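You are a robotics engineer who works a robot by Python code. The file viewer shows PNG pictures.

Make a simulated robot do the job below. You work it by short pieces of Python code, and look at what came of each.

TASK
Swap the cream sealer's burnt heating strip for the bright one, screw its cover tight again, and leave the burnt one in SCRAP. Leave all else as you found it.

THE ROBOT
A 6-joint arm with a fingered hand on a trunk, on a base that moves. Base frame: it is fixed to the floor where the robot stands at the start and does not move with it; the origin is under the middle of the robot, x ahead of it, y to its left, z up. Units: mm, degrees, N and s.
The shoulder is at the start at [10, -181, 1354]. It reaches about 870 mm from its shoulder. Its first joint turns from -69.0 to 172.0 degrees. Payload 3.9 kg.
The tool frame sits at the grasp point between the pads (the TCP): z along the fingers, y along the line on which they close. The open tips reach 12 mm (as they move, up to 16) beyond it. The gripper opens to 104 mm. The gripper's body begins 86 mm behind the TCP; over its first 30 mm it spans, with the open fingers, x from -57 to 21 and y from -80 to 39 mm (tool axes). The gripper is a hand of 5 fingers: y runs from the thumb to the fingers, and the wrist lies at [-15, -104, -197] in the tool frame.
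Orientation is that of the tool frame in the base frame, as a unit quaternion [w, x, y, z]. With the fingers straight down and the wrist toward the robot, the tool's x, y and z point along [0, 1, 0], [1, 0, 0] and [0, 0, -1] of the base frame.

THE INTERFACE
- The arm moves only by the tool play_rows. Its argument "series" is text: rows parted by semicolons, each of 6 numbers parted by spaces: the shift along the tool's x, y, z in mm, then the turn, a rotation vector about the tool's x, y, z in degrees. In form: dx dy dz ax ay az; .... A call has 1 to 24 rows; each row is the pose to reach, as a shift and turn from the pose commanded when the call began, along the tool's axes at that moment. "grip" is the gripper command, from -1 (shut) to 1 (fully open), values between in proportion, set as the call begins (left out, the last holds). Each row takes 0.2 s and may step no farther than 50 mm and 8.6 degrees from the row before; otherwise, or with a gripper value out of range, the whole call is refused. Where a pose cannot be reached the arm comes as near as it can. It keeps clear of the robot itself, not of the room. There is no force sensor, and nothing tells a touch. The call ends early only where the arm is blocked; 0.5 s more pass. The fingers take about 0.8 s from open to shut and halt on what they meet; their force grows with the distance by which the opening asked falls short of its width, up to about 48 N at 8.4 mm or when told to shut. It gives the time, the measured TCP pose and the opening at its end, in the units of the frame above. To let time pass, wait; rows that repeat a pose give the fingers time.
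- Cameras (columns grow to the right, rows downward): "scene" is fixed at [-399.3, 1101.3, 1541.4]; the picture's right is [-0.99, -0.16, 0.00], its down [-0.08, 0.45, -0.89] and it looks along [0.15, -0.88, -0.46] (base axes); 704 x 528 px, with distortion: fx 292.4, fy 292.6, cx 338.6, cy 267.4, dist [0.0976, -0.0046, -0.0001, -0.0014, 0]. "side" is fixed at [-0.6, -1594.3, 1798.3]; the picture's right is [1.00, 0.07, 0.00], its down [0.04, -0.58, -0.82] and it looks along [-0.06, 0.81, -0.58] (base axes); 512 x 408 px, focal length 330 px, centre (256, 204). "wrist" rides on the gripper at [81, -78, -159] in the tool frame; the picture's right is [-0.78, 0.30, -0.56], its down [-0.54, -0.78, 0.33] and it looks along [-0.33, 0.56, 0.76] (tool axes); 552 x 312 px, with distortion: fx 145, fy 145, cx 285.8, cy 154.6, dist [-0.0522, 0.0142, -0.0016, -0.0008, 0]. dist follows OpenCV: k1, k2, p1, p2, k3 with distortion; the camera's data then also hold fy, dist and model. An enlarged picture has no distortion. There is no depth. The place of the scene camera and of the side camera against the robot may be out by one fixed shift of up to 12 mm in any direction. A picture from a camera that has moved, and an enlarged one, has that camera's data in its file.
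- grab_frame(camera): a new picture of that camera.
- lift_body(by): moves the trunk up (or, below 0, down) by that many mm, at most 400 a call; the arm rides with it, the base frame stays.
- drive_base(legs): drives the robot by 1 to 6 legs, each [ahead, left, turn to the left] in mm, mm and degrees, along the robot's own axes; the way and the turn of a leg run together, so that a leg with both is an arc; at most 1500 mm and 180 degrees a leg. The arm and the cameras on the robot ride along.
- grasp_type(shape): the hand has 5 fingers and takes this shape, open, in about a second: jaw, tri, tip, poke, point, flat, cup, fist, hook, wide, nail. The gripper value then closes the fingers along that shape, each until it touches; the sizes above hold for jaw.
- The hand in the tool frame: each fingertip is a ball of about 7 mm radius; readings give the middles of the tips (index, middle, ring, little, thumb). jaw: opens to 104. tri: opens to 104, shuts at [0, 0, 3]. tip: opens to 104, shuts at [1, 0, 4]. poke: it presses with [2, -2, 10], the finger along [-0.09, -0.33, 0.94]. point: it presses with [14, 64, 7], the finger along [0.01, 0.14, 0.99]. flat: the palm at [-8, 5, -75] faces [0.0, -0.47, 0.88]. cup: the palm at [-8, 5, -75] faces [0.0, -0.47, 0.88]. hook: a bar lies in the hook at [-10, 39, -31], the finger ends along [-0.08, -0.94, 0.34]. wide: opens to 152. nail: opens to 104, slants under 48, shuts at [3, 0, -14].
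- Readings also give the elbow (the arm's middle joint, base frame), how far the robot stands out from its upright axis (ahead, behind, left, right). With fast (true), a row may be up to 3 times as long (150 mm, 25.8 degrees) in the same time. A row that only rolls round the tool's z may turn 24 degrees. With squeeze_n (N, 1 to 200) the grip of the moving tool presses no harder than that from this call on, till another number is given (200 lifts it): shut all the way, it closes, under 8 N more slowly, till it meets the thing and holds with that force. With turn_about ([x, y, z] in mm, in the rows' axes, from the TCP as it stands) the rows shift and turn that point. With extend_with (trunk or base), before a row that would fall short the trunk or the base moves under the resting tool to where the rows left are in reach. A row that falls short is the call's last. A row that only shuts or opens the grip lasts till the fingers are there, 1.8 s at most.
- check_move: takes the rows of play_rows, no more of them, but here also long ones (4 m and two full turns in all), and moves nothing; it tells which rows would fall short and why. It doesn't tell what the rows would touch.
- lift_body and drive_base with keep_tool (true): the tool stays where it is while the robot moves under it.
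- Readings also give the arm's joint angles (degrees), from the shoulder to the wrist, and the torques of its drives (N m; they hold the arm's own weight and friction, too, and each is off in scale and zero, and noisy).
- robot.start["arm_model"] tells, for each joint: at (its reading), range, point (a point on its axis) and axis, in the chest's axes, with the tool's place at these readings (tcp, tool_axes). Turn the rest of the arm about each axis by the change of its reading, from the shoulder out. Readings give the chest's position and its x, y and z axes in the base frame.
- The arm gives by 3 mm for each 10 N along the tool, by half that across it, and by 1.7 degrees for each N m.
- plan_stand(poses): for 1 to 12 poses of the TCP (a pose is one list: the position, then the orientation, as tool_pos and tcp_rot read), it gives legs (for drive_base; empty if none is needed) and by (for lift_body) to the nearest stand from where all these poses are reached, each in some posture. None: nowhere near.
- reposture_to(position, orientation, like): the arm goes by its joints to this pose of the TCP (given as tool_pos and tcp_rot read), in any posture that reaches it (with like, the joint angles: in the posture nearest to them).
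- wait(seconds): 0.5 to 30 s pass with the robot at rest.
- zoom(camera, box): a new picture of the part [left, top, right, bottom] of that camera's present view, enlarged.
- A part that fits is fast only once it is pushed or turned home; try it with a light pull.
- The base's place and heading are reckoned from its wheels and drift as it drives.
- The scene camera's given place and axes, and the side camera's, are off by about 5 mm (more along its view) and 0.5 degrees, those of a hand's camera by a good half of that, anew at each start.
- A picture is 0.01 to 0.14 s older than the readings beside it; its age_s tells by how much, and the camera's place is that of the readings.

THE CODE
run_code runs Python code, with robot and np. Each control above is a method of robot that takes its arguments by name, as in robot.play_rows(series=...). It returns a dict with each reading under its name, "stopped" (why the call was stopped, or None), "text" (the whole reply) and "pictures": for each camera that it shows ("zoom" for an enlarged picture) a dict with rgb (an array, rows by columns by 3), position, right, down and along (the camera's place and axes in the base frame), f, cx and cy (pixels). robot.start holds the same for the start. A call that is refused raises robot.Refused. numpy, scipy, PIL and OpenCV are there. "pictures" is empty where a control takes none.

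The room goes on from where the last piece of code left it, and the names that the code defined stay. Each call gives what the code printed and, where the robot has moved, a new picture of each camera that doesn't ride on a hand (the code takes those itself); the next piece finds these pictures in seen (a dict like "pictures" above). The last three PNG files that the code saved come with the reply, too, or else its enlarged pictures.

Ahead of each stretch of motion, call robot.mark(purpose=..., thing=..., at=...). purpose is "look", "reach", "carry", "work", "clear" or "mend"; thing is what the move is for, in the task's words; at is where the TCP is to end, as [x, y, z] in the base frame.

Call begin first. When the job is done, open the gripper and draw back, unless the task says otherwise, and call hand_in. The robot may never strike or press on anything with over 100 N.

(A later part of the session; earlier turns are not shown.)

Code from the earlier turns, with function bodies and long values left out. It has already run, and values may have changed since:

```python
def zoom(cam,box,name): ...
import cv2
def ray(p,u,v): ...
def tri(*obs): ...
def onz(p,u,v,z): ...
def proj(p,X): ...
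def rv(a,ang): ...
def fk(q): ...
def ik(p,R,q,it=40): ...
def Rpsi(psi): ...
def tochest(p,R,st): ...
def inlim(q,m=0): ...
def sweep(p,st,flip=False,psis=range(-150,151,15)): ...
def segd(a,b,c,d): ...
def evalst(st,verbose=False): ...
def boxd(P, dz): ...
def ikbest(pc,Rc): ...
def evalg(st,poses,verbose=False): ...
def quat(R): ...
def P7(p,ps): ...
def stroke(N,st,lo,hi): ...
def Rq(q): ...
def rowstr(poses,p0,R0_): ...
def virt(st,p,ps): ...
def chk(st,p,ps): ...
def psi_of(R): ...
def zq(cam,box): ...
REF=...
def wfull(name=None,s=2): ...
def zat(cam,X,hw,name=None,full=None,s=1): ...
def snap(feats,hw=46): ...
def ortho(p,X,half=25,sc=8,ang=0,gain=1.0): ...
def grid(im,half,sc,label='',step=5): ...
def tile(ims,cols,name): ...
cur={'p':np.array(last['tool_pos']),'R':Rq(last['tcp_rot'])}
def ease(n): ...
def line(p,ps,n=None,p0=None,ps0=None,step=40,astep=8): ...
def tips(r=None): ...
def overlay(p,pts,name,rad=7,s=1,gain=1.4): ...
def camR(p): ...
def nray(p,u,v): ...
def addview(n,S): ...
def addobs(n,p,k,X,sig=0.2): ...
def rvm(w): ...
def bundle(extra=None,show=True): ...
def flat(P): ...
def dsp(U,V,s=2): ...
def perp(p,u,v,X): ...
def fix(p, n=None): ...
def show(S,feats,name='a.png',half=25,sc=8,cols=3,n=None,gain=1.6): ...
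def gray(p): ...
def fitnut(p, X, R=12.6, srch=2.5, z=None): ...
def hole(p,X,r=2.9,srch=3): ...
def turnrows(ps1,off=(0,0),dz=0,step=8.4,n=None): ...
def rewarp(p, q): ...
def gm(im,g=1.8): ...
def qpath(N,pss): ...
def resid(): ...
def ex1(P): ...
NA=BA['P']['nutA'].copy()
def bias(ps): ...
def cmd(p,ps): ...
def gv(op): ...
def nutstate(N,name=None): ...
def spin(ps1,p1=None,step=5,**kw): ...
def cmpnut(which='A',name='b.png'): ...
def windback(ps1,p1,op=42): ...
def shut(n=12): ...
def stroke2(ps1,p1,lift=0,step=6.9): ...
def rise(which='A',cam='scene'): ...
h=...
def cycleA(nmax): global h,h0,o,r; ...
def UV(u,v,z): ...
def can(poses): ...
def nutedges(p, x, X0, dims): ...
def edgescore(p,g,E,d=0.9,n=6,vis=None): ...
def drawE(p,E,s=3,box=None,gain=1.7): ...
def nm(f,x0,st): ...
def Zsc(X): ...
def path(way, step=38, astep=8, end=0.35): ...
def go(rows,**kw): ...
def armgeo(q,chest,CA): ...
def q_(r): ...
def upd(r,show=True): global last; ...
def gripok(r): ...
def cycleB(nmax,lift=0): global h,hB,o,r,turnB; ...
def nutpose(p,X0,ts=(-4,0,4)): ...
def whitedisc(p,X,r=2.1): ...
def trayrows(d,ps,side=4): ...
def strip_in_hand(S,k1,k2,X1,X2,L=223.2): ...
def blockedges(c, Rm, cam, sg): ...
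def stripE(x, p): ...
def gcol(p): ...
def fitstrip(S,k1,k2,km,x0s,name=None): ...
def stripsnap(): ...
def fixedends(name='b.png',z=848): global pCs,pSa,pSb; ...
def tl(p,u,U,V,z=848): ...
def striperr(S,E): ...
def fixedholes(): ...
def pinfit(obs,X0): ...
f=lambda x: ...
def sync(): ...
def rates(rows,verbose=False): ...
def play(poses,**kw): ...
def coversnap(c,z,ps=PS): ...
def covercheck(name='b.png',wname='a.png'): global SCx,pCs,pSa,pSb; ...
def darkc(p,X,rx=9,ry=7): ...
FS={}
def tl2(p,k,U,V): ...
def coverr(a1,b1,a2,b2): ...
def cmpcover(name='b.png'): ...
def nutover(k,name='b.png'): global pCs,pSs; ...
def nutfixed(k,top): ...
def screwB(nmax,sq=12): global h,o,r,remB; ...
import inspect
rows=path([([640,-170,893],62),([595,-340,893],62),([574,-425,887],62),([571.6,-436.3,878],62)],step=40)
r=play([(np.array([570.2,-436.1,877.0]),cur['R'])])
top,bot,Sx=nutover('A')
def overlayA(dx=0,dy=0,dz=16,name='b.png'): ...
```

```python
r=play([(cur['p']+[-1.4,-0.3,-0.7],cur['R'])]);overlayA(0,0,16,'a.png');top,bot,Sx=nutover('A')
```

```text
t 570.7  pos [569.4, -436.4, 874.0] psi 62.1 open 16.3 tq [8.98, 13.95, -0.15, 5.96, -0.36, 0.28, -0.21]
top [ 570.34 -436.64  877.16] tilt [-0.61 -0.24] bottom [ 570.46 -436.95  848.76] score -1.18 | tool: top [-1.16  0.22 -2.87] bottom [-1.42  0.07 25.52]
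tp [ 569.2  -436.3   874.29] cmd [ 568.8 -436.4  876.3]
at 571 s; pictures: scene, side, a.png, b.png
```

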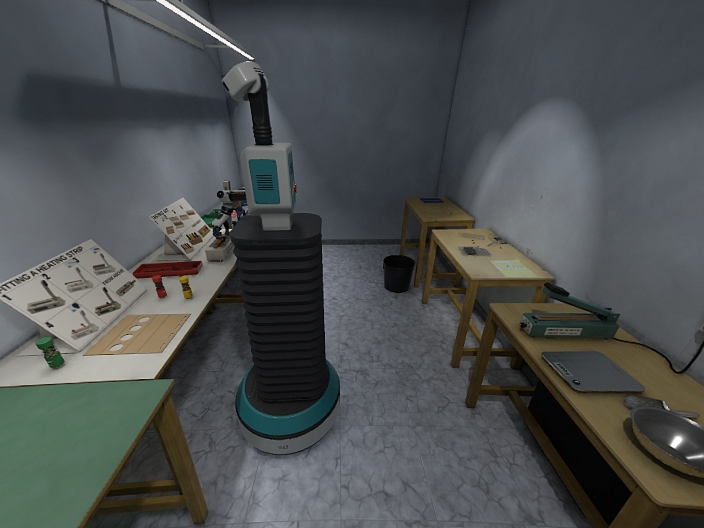

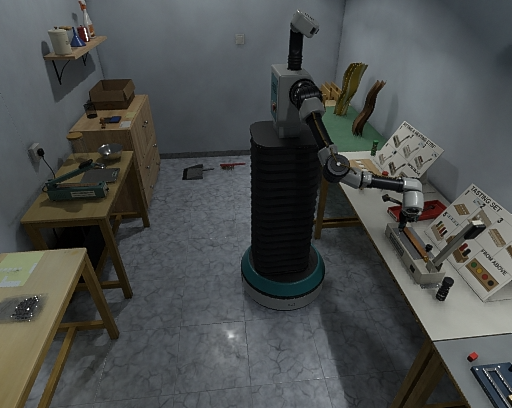

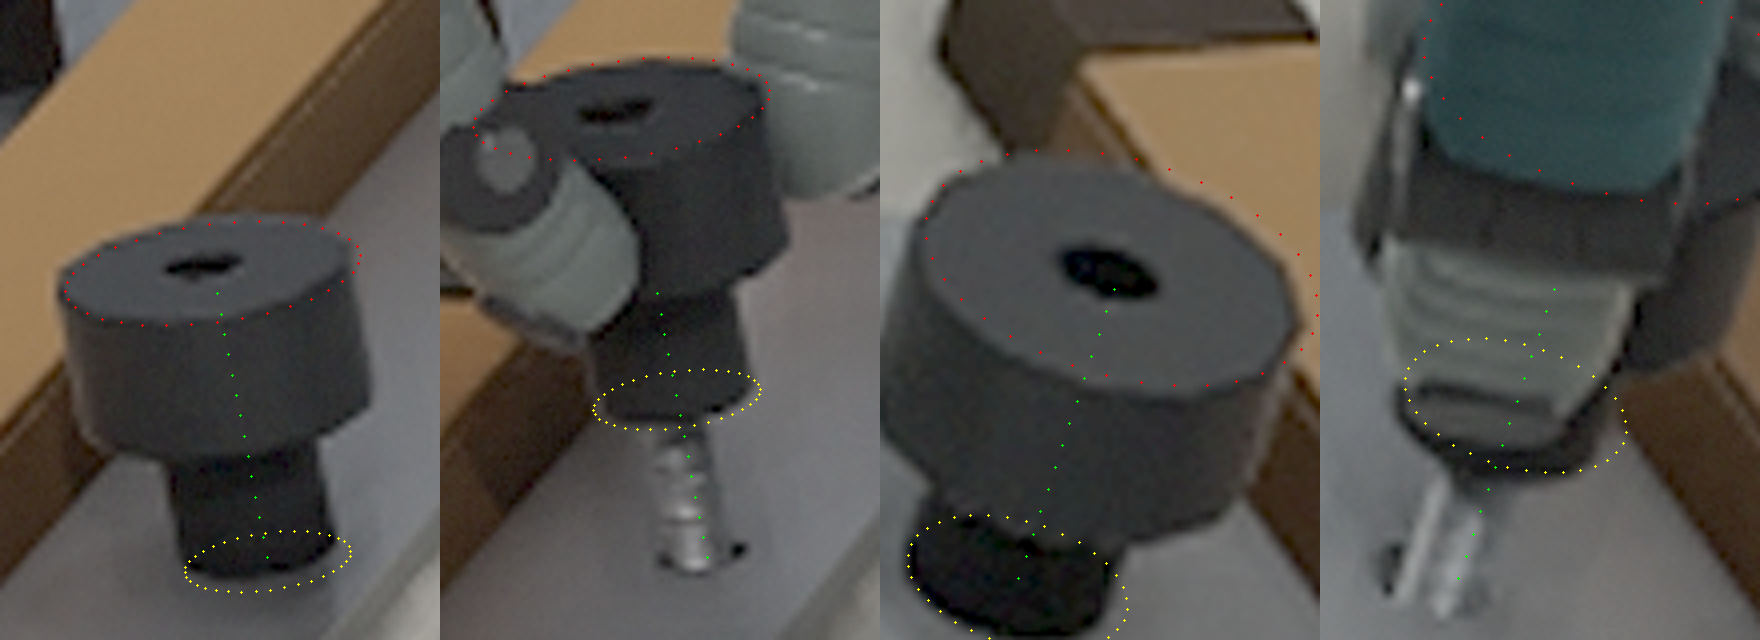

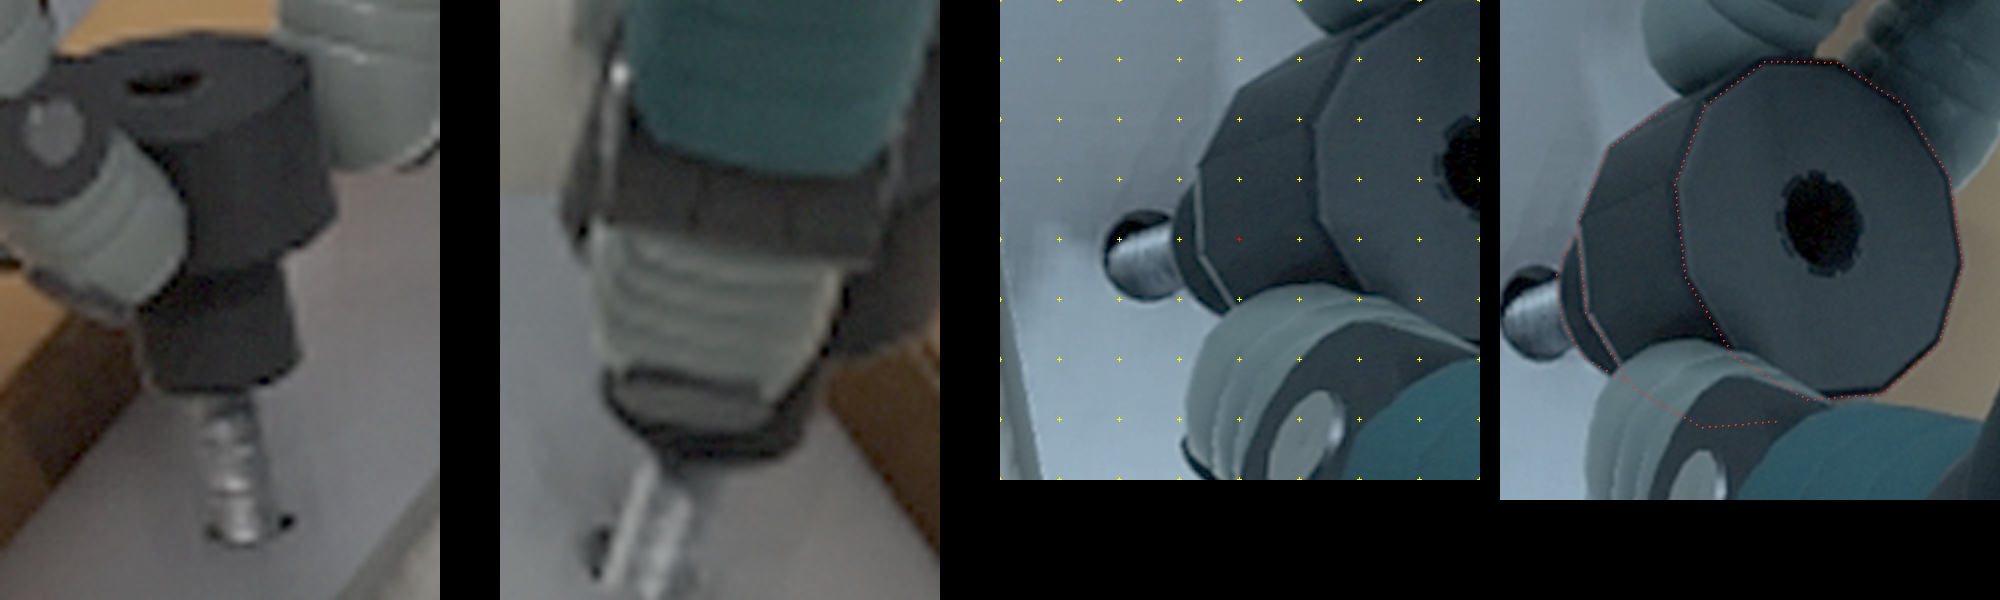

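```python
p0=cur['p'].copy()
r=play([(p0+[0.25,0,-1.5],cur['R']),(p0+[0.3,0,-3.5],cur['R']),(p0+[0.3,0,-5.5],cur['R']),(p0+[0.3,0,-7.3],cur['R'])]);overlayA(0,0,9,'a.png');top,bot,Sx=nutover('A');print(r['fingertips'])
```

```text
t 571.9  pos [569.6, -436.5, 867.8] psi 62.1 open 16.3 tq [9.11, 14.0, -0.84, 5.47, -0.29, 0.21, -0.19]
top [ 569.83 -436.72  871.23] tilt [-0.33 -0.04] bottom [ 569.85 -436.88  842.83] score -1.12 | tool: top [-1.16  0.17 -2.95] bottom [-1.31  0.1  25.45]
tp [ 568.72 -436.33  868.29] cmd [ 569.1 -436.4  869. ]
[[8.9, 13.7, 4.6], [-8.7, 14.2, 4.4], [-25.1, -4.9, -65.8], [-36.8, -5.3, -71.2], [0.1, -18.3, 2.6]]
at 572 s; pictures: scene, side, a.png, b.png
```

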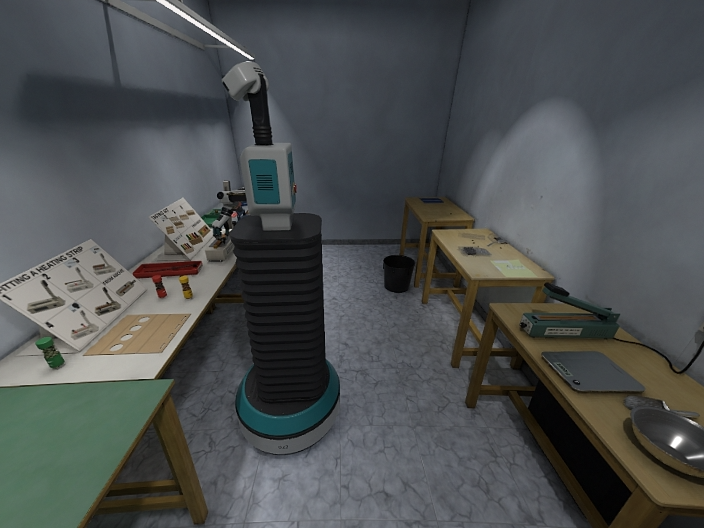

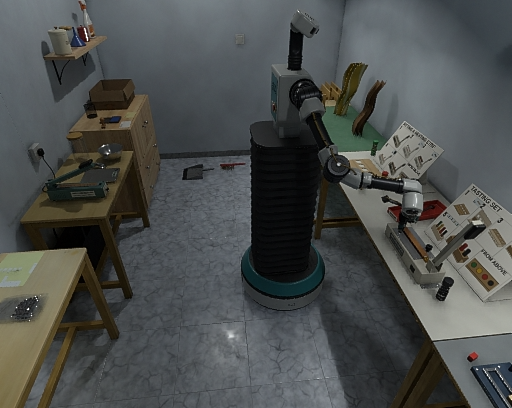

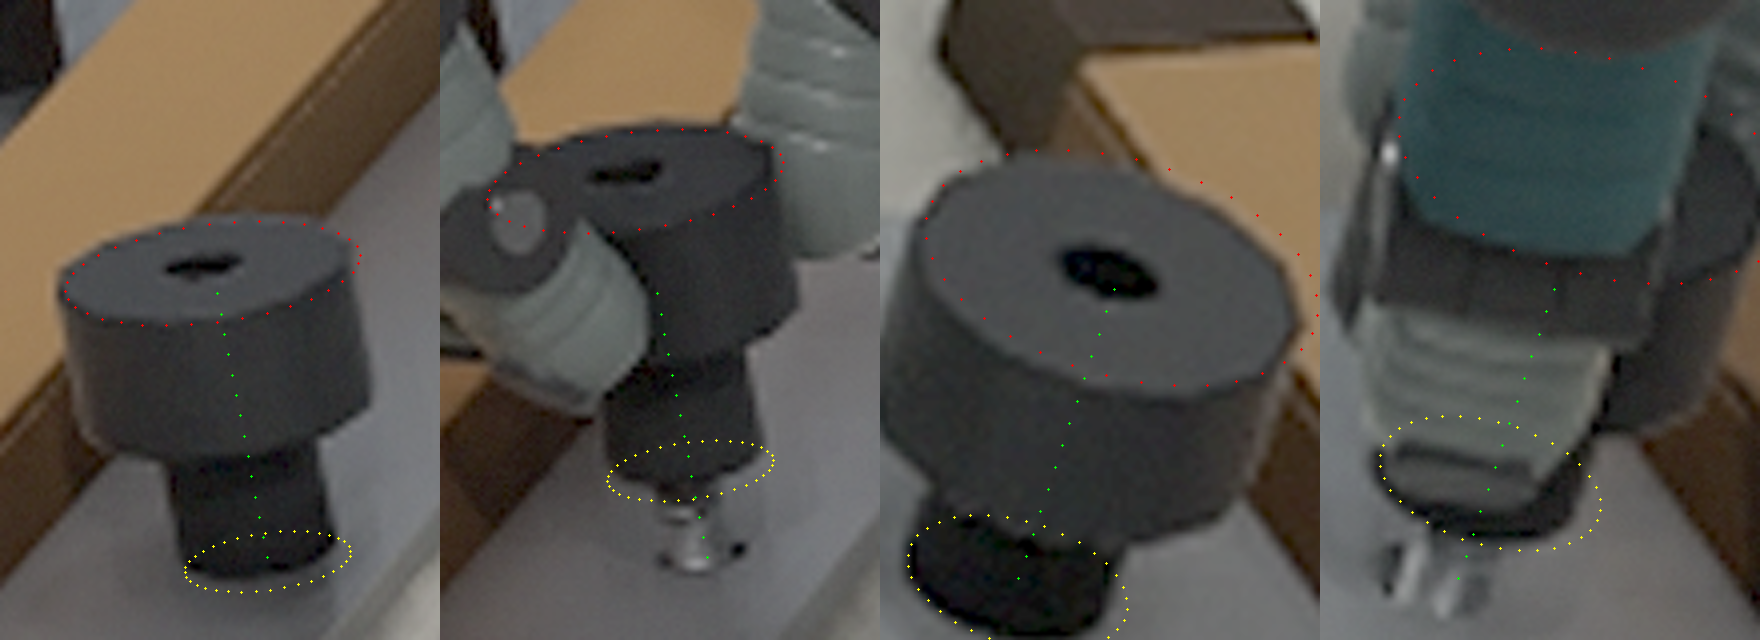

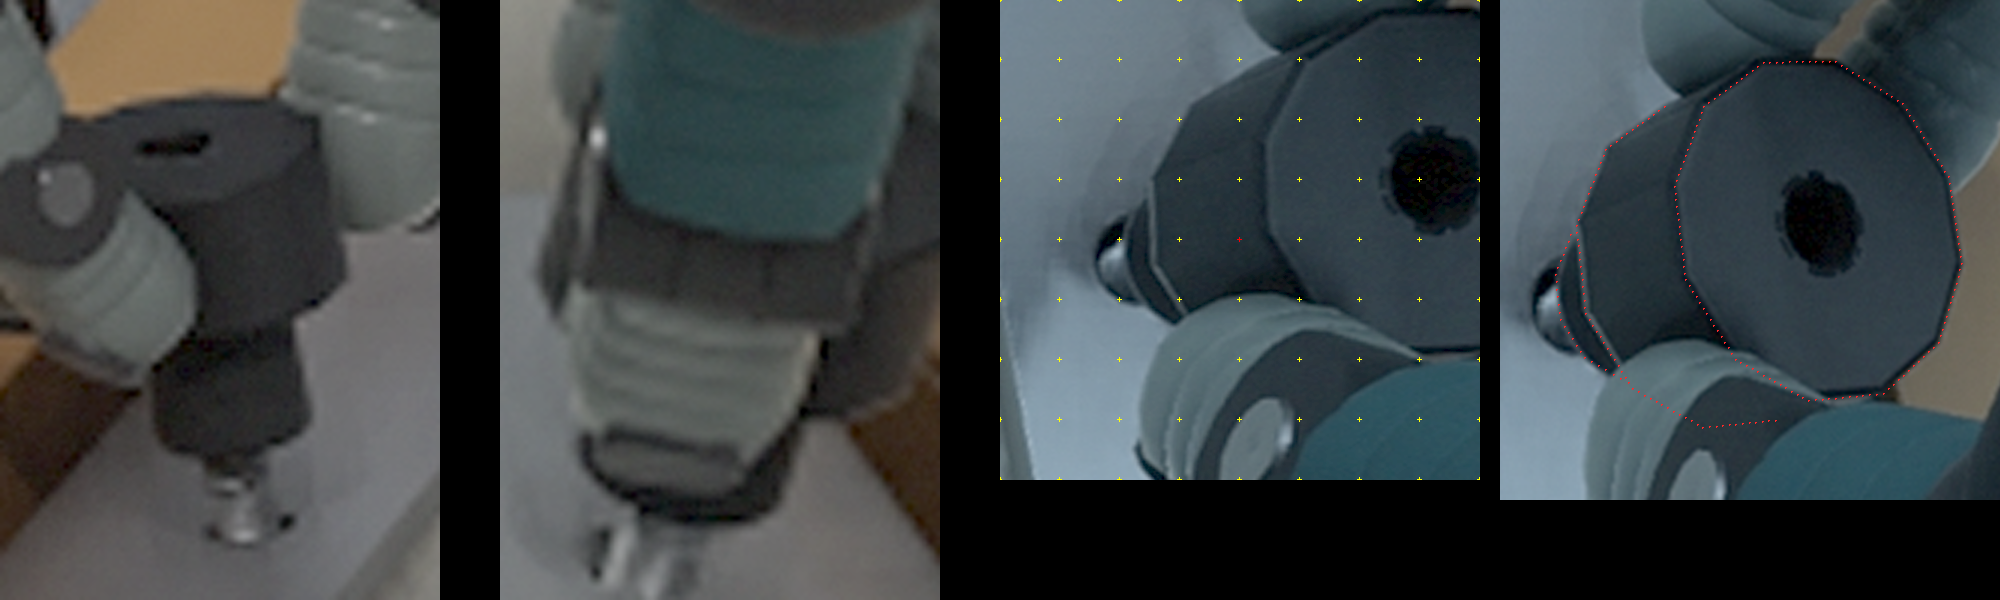

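```python
p0=cur['p'].copy()
r=play([(p0+[0.2,0,-2],cur['R']),(p0+[0.4,0,-4],cur['R']),(p0+[0.5,0,-5.6],cur['R']),(p0+[0.6,0,-6.6],cur['R'])]);overlayA(0,0,4,'b.png');o=nutstate(NA+[0,0,4],'a.png');print(r['fingertips'],rise('A'))
ps=np.linspace(62,-95,24);rows=[(np.array([571.0,-436.8,862.2]),Rpsi(a)) for a in ps[1:]];print(can(rows),rates(rows))
```

```text
t 572.8  pos [569.9, -437.0, 862.6] psi 62.1 open 16.3 tq [9.74, 12.34, -0.66, 5.23, -0.19, 0.18, -0.22]
nut [ 570.57 -437.35  865.74] angle 16.9 R 12.63 score 1.21 | in tool [-1.29 -0.41 -3.07] tp [ 569.62 -436.39  862.67]
[[8.9, 13.7, 4.6], [-8.7, 14.2, 4.4], [-25.1, -4.9, -65.8], [-36.8, -5.3, -71.2], [0.1, -18.3, 2.6]] (np.float64(3.8), np.float64(-1.8), 0.71)
every row is in reach ('max step', 12, True, 'max J2', 54, array([ 14.,  23.,   0.,  72., -14., -95.,  99.]))
at 573 s; pictures: scene, side, b.png, a.png
```

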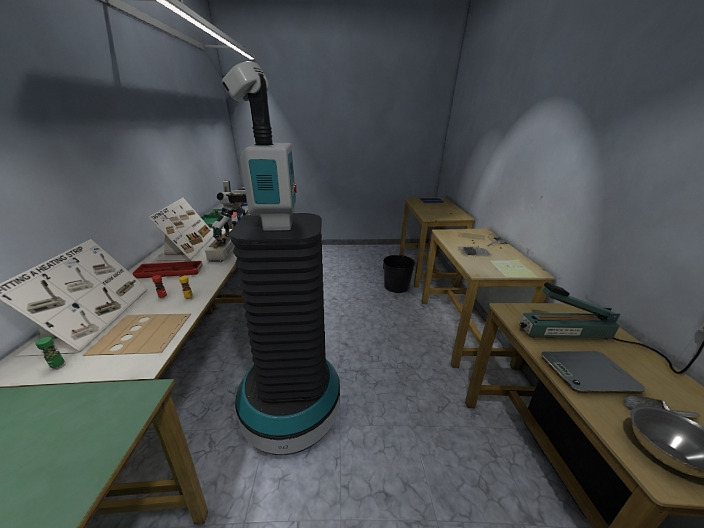

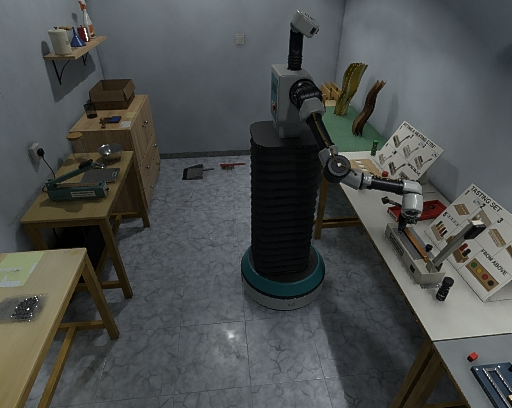

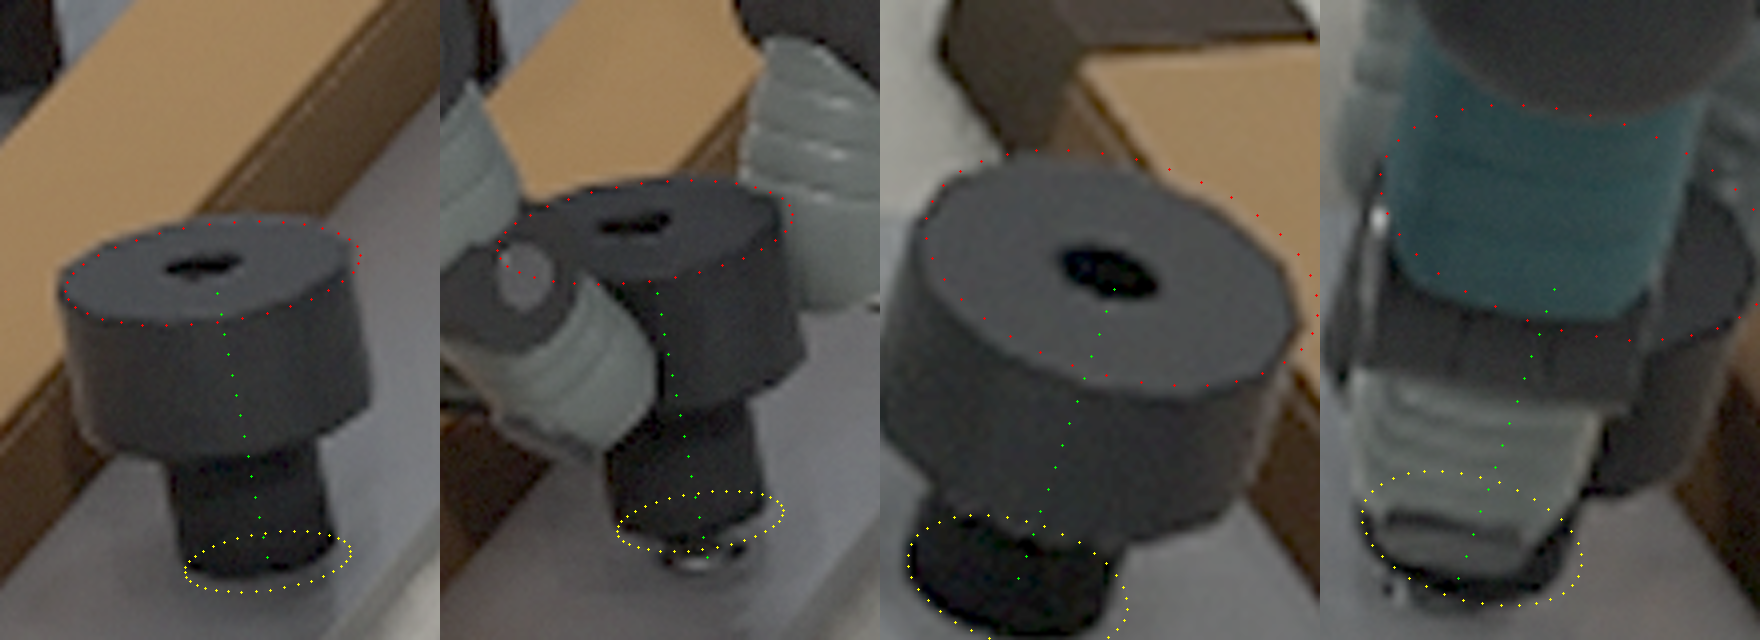

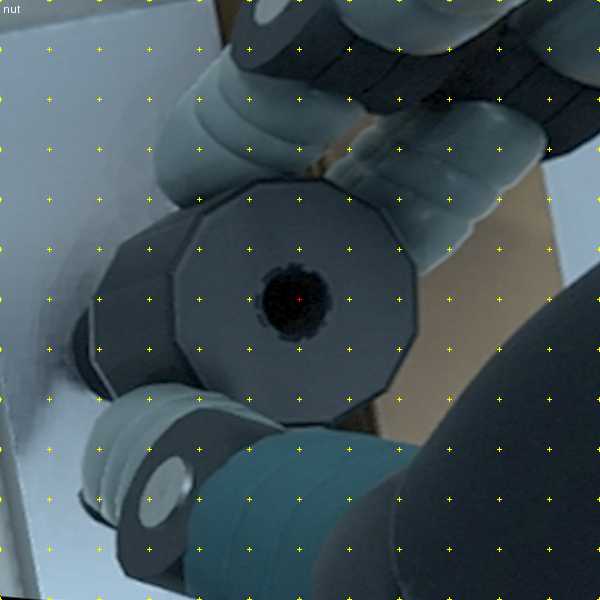

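```python
robot.mark(purpose='work',thing='near thumb nut of the cover',at=[571.4,-436.9,859.7])
aA0=o[1]
n=24;w=np.ones(n);w[0]=w[-1]=0.55;s=np.cumsum(w)/w.sum();p0=cur['p'].copy();c0=p0-1.2*Rpsi(62)[:,0];c1=np.array([571.0,-436.8,861.4])
rows=[(c0+t*(c1-c0)+1.2*Rpsi(62-157*t)[:,0],Rpsi(62-157*t)) for t in s]
r=go(rows);print(r['fingertips']);o=nutstate(NA+[0,0,3.6],'a.png');print('turned',(aA0-o[1]-150+15)%30-15+150);overlayA(0,0,3.6,'b.png')
```

```text
t 578.3  pos [571.9, -436.5, 863.0] psi -95.3 open 15.6 tq [11.5, 5.18, -0.6, 6.61, -0.96, 0.16, -0.13]
[[10.1, 14.4, 4.1], [-8.7, 14.2, 4.4], [-25.1, -4.9, -65.8], [-36.8, -5.3, -71.2], [0.1, -18.3, 2.6]]
nut [ 569.66 -437.47  865.34] angle 12.1 R 12.8 score 1.62 | in tool [-1.84  1.19 -2.21] tp [ 571.6  -436.47  863.12]
turned 154.8
at 578 s; pictures: scene, side, a.png, b.png
```

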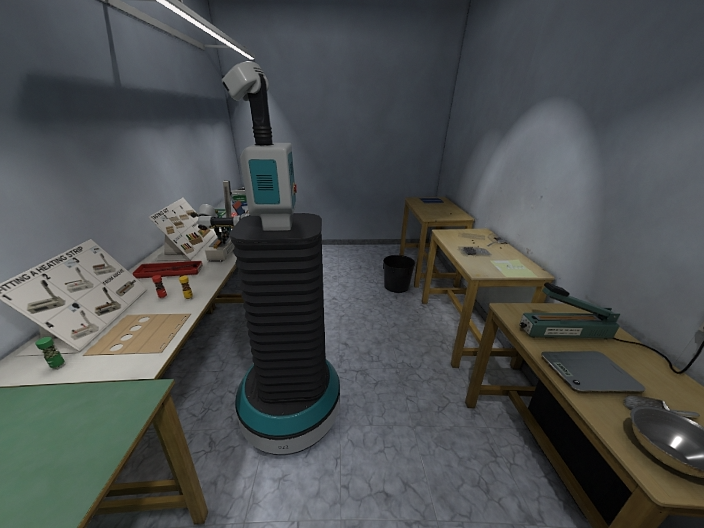

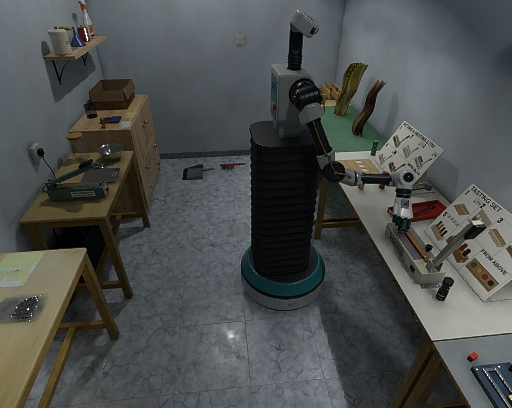

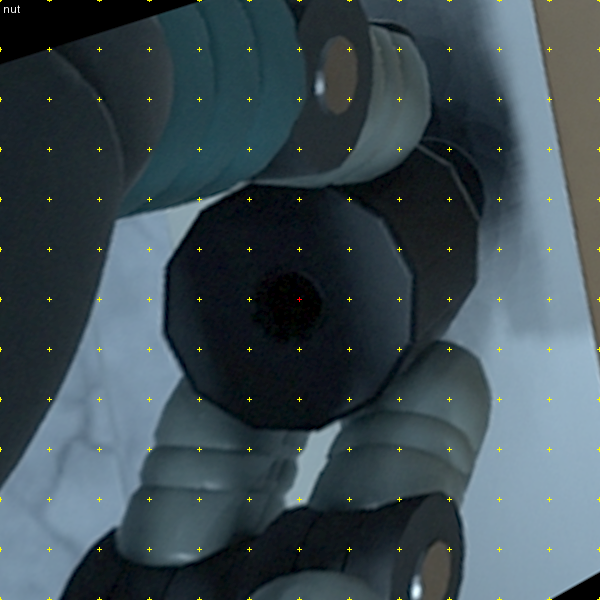

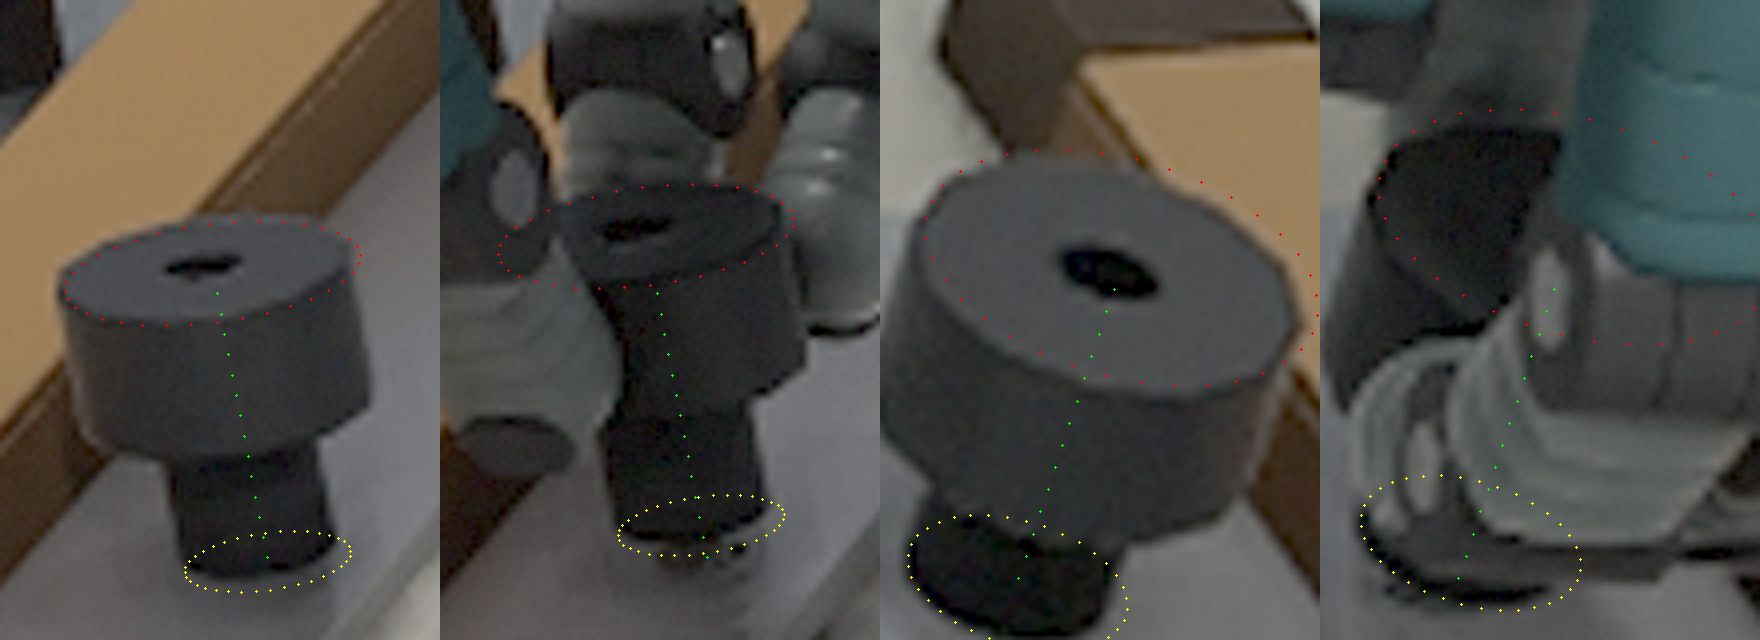

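```python
remA=1440-154.8
r=windback(62,[571.2,-436.9,859.6+remA/360]);o=nutstate(NA+[0,0,remA/360],'a.png');print(rise('A'),remA/360);cmpnut('A')
```

```text
t 583.8  pos [571.3, -437.9, 861.9] psi 62.0 open 40.1 tq [9.63, 13.12, -0.38, 5.49, -0.31, 0.08, -0.11]
nut [ 570.39 -436.66  865.31] angle 13.8 R 12.62 score 1.17 | in tool [ 1.05  0.19 -3.06] tp [ 571.23 -437.31  862.24]
(np.float64(3.36), np.float64(-1.7), 0.74) 3.5700000000000003
at 584 s; pictures: scene, side, a.png, b.png
```

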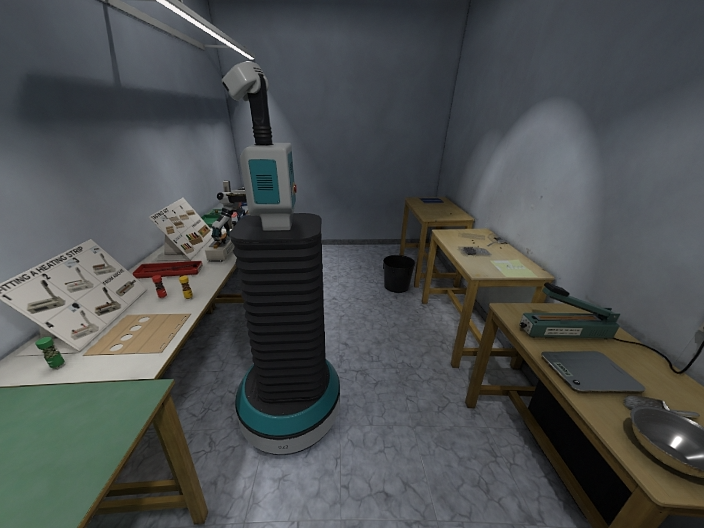

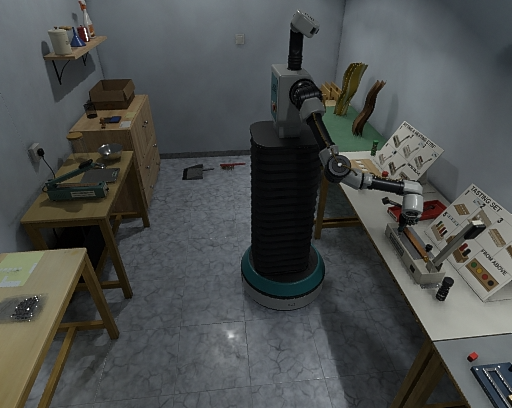

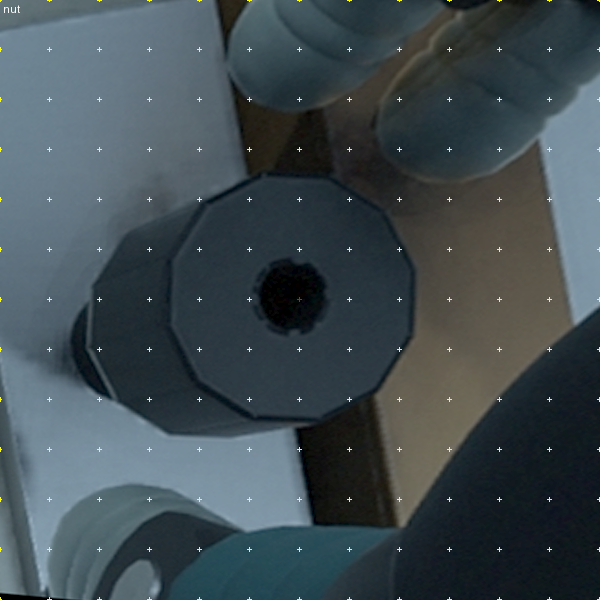

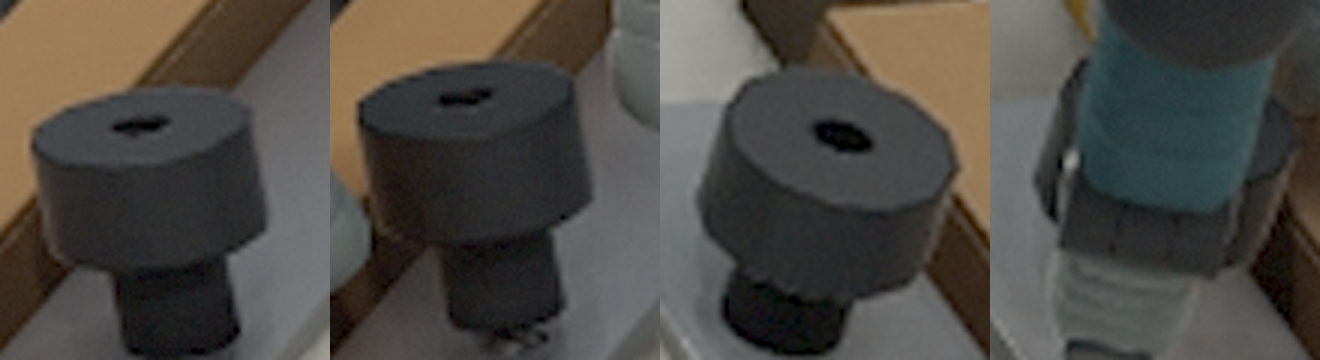

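```python
def screwA(nmax,sq=12):
    global remA,r,o,h
    for k in range(nmax):
        hA=max(0,remA/360);a0=o[1]
        r=shut(sq)
        r=stroke2(-95,[570.8,-437.0,859.2+hA-0.6]);ok=gripok(r)
        if not ok:o=nutstate(NA+[0,0,hA],'a.png');print('grip');return
        r=windback(62,[570.7,-436.6,859.6+hA-0.42]);o=nutstate(NA+[0,0,hA-.42],'a.png');t=(a0-o[1]-150+15)%30-15+150
        remA-=t;h=rise('A');print('turned',t,'left',remA,'rise',h,'expected %.2f'%(remA/360))
        if np.abs(o[2][:2]).max()>2.3 or abs(h[0]-remA/360)>0.6 or abs(t-151)>8:print('check');return
screwA(3)
```

```text
t 585.2  pos [571.5, -437.6, 862.0] psi 61.9 open 14.0 tq [8.84, 13.87, -0.3, 5.39, -0.49, 0.13, -0.23]
   tips [[8.6, 15.4, 5.1], [-8.8, 14.6, 5.6], [-0.3, -19.4, 4.4]]
t 590.4  pos [571.4, -437.2, 862.9] psi -95.2 open 13.6 tq [12.04, 6.05, -0.77, 7.56, -0.89, 0.1, -0.18]
   tips [[8.8, 15.0, 6.0], [-9.4, 14.7, 4.2], [1.0, -17.2, 2.5]]
t 595.8  pos [571.1, -436.3, 862.4] psi 61.8 open 42.5 tq [9.69, 13.58, -0.03, 5.57, -0.29, 0.01, -0.19]
nut [ 571.07 -436.35  864.89] angle 7.1 R 12.59 score 1.23 | in tool [-0.53  0.1  -2.16] tp [ 570.56 -436.18  862.73]
turned 156.7 left 1128.5 rise (np.float64(3.21), np.float64(-0.2), 0.74) expected 3.13
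t 597.6  pos [570.7, -436.5, 862.1] psi 61.8 open 16.0 tq [9.06, 12.95, -0.93, 6.02, -0.28, 0.26, -0.19]
   tips [[9.4, 15.3, 4.1], [-9.2, 15.5, 4.0], [0.1, -18.5, 3.0]]
t 602.8  pos [571.2, -437.3, 862.8] psi -94.9 open 15.9 tq [9.6, 7.2, -0.2, 5.59, -1.57, -1.15, -0.23]
   tips [[9.3, 13.3, 3.5], [-8.7, 14.5, 4.5], [0.1, -18.5, 3.0]]
t 608.3  pos [570.6, -435.8, 861.8] psi 61.9 open 42.2 tq [9.96, 14.8, -0.03, 5.4, -0.28, 0.18, -0.15]
nut [ 571.74 -436.46  864.45] angle 9.1 R 12.72 score 1.21 | in tool [-1.43 -0.07 -2.63] tp [ 570.52 -435.72  861.82]
turned 148.0 left 980.5 rise (np.float64(2.58), np.float64(-1.6), 0.76) expected 2.72
t 609.6  pos [570.7, -436.3, 861.8] psi 61.6 open 17.6 tq [9.36, 13.89, -0.42, 5.92, -0.2, 0.15, -0.19]
   tips [[8.9, 14.8, 4.0], [-9.7, 16.0, 5.6], [0.5, -18.2, 3.1]]
t 614.8  pos [571.0, -436.5, 862.9] psi -95.2 open 14.5 tq [10.43, 5.6, -0.5, 6.64, -0.95, -0.6, -0.22]
   tips [[9.2, 15.2, 4.9], [-8.3, 15.5, 4.6], [0.9, -16.6, 2.5]]
t 620.5  pos [571.6, -437.0, 863.4] psi 62.1 open 43.0 tq [9.7, 13.88, -0.64, 5.52, -0.26, 0.23, -0.12]
nut [ 572.08 -436.2   864.04] angle 6.5 R 12.76 score 1.17 | in tool [-0.56  1.01 -0.93] tp [ 571.11 -436.82  863.1 ]
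turned 152.6 left 827.9 rise (np.float64(2.43), np.float64(1.4), 0.79) expected 2.30
at 620 s; pictures: scene, side, a.png
```

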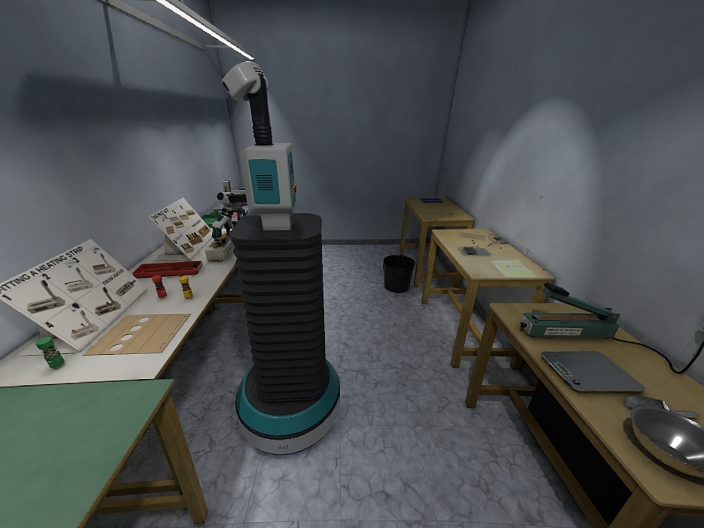

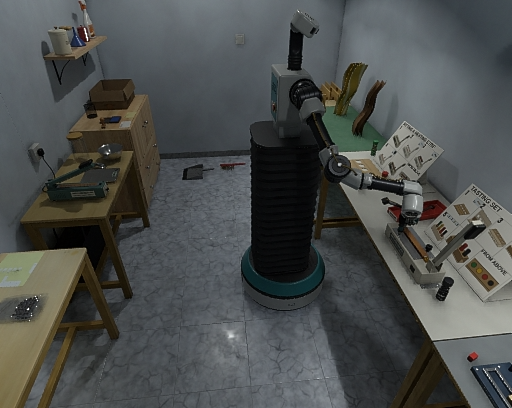

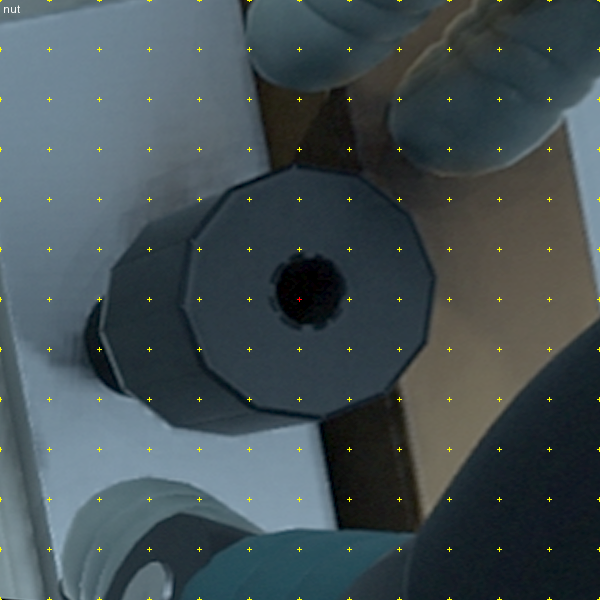

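```python
screwA(5);cmpnut('A')
```

```text
t 622.0  pos [571.9, -437.1, 863.3] psi 62.0 open 18.8 tq [9.31, 13.8, -0.46, 4.98, -0.3, -0.02, -0.21]
   tips [[9.3, 16.0, 4.0], [-9.4, 14.9, 4.2], [-0.1, -17.6, 3.5]]
t 627.6  pos [571.4, -436.9, 861.6] psi -95.0 open 19.4 tq [10.57, 7.29, -0.46, 6.66, -1.16, -0.26, -0.22]
   tips [[8.7, 15.2, 3.2], [-9.4, 14.9, 4.2], [-0.1, -17.6, 3.5]]
t 633.2  pos [571.4, -434.2, 861.7] psi 62.2 open 42.9 tq [10.12, 14.53, -0.37, 5.59, -0.26, 0.21, -0.12]
nut [ 571.65 -435.84  863.62] angle 6.7 R 12.76 score 1.21 | in tool [-1.13 -1.19 -2.04] tp [ 571.21 -434.25  861.59]
turned 149.8 left 678.0999999999999 rise (np.float64(1.84), np.float64(-0.3), 0.8) expected 1.88
t 634.5  pos [571.4, -434.7, 861.6] psi 62.1 open 16.2 tq [9.53, 14.15, -0.3, 5.4, -0.11, 0.17, -0.17]
   tips [[7.7, 14.0, 4.6], [-8.4, 14.5, 3.5], [-0.2, -19.9, 3.0]]
t 639.8  pos [571.8, -437.2, 860.3] psi -95.2 open 16.1 tq [12.15, 6.14, -0.62, 7.52, -1.37, 0.05, -0.09]
   tips [[7.7, 14.0, 4.6], [-8.4, 14.5, 3.5], [-1.0, -18.0, 3.2]]
t 645.5  pos [571.4, -437.1, 861.0] psi 62.2 open 42.2 tq [9.11, 14.39, -0.49, 5.87, -0.3, 0.26, -0.1]
nut [ 570.89 -437.66  863.2 ] angle 8.1 R 12.69 score 1.18 | in tool [-0.03 -0.65 -2.01] tp [ 571.17 -437.06  861.19]
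turned 148.6 left 529.4999999999999 rise (np.float64(1.5), np.float64(1.3), 0.83) expected 1.47
t 647.2  pos [571.5, -437.4, 860.5] psi 62.0 open 18.7 tq [10.37, 12.48, -0.33, 6.11, 0.04, 0.26, -0.15]
   tips [[8.8, 14.7, 4.1], [-9.2, 14.2, 3.9], [0.6, -18.7, 3.0]]
t 652.5  pos [570.9, -436.7, 860.3] psi -95.0 open 18.6 tq [11.14, 7.09, -0.41, 7.9, -1.08, 0.32, -0.09]
   tips [[8.8, 14.7, 4.1], [-9.4, 13.8, 3.0], [0.8, -17.7, 2.5]]
t 658.2  pos [571.1, -436.2, 860.5] psi 62.1 open 42.9 tq [10.48, 14.0, -0.59, 5.44, -0.14, 0.24, -0.2]
nut [ 571.56 -436.07  862.79] angle 4.8 R 12.7 score 1.18 | in tool [-0.56  0.09 -2.2 ] tp [ 571.03 -435.87  860.59]
turned 153.3 left 376.1999999999999 rise (np.float64(1.01), np.float64(0.4), 0.87) expected 1.04
t 659.8  pos [571.1, -436.4, 860.4] psi 61.9 open 20.4 tq [10.62, 13.83, -0.81, 5.41, -0.34, 0.14, -0.26]
   tips [[9.1, 16.3, 3.7], [-9.4, 16.3, 4.1], [0.2, -19.3, 3.3]]
t 665.0  pos [570.6, -436.3, 860.1] psi -94.9 open 17.3 tq [10.74, 5.98, -0.62, 6.83, -1.09, -0.33, -0.24]
   tips [[9.1, 16.3, 3.7], [-8.4, 14.9, 4.1], [0.1, -16.0, 2.8]]
t 670.7  pos [571.3, -436.8, 860.1] psi 61.9 open 41.5 tq [9.2, 14.37, -0.62, 5.82, -0.25, 0.18, -0.14]
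nut [ 571.29 -436.97  862.36] angle 5.7 R 12.6 score 1.17 | in tool [-0.1   0.26 -2.1 ] tp [ 571.08 -437.15  860.27]
turned 149.1 left 227.09999999999988 rise (np.float64(0.66), np.float64(0.8), 0.88) expected 0.63
t 672.5  pos [571.3, -436.4, 859.9] psi 61.9 open 18.7 tq [9.71, 15.01, -0.16, 5.75, -0.3, 0.14, -0.23]
   tips [[8.0, 15.7, 3.7], [-9.7, 15.3, 4.1], [0.5, -17.7, 2.6]]
t 677.7  pos [571.1, -436.6, 859.6] psi -95.2 open 17.5 tq [11.18, 5.53, -0.6, 7.2, -0.88, -0.02, -0.2]
   tips [[8.0, 15.7, 3.7], [-8.5, 13.6, 3.8], [-0.6, -17.4, 3.8]]
t 683.2  pos [571.7, -436.8, 859.4] psi 62.3 open 42.6 tq [10.72, 13.69, -0.56, 5.47, -0.28, 0.12, -0.13]
nut [ 571.19 -436.98  861.95] angle 5.1 R 12.75 score 1.19 | in tool [-0.03 -0.64 -2.39] tp [ 571.46 -436.39  859.56]
turned 150.6 left 76.49999999999989 rise (np.float64(0.17), np.float64(0.4), 0.9) expected 0.21
at 683 s; pictures: scene, side, a.png, b.png
```

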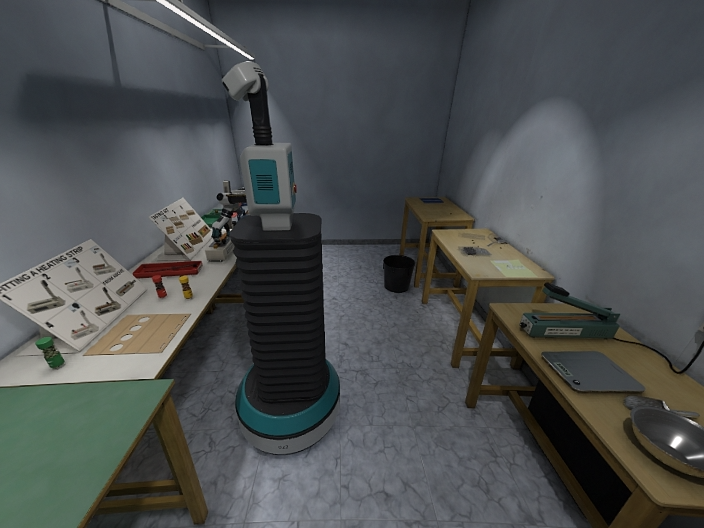

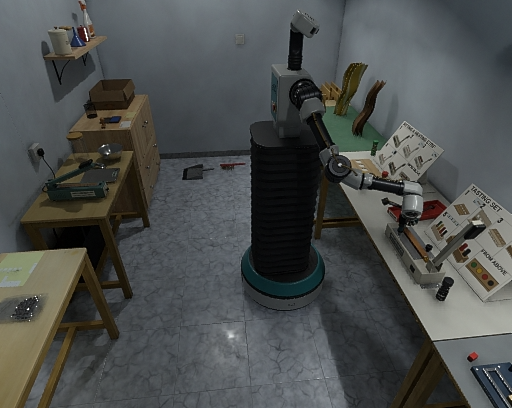

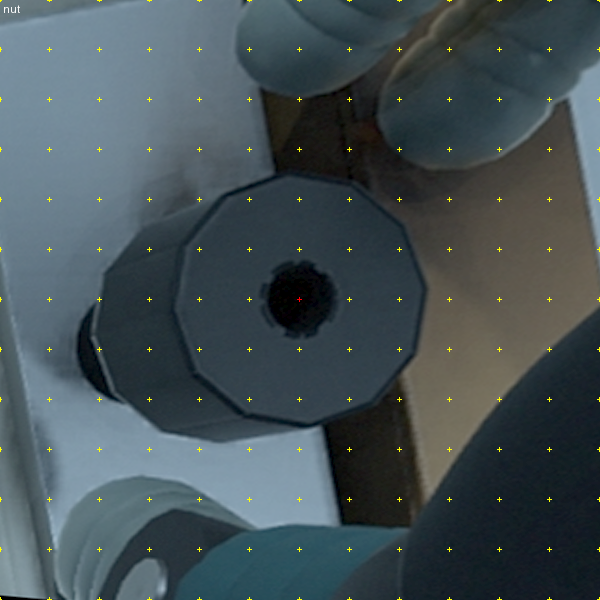

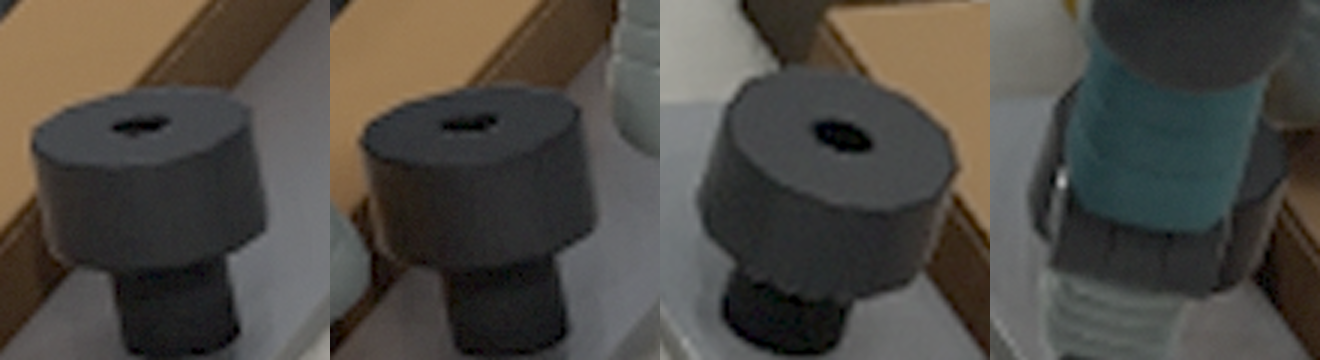

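```python
a0=o[1];PA=np.array([570.7,-436.7,859.4])
r=shut(18)
r=spin(-20,PA,step=6);o=nutstate(NA,'a.png');t=(a0-o[1]-75+15)%30-15+75;print('turned',t,r['joint torques']);tot=t;psn=-20
while psn>-90 and gripok(r):
    a0=o[1];psn-=24;r=spin(psn,PA,step=4.5);o=nutstate(NA,'a.png');t=(a0-o[1]+3)%30-3;tot+=t;print('psi',psn,'turned',t,'total',tot,r['joint torques'])
    if t<14 or np.abs(o[2][:2]).max()>2.5:break
```

```text
t 685.2  pos [571.7, -437.3, 859.5] psi 62.1 open 17.7 tq [9.75, 13.69, -0.48, 6.56, 0.02, 0.23, -0.11]
   tips [[8.7, 14.6, 3.7], [-8.8, 14.0, 3.6], [-0.5, -17.8, 3.2]]
t 688.5  pos [571.7, -436.9, 859.3] psi -20.0 open 16.2 tq [7.19, 10.1, -0.42, 7.61, -1.19, 0.68, -0.05]
   tips [[10.5, 13.8, 4.5], [-9.3, 14.5, 3.6], [0.3, -17.7, 3.3]]
nut [ 571.33 -437.04  861.74] angle 20.4 R 12.74 score 1.53 | in tool [ 0.11  0.45 -2.57] tp [ 570.88 -436.98  859.17]
turned 74.7 [7.19, 10.1, -0.42, 7.61, -1.19, 0.68, -0.05]
t 691.1  pos [571.6, -436.9, 859.2] psi -43.7 open 17.5 tq [8.66, 8.13, -0.86, 8.15, -1.19, 0.43, -0.08]
   tips [[7.1, 15.2, 3.8], [-8.4, 14.8, 4.5], [-0.3, -16.8, 2.5]]
nut [ 571.21 -437.35  861.74] angle 21.3 R 12.81 score 1.41 | in tool [ 0.23  0.61 -2.45] tp [ 570.61 -437.1   859.28]
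psi -44 turned -0.9000000000000021 total 73.8 [8.66, 8.13, -0.86, 8.15, -1.19, 0.43, -0.08]
at 691 s; pictures: scene, side, a.png
```

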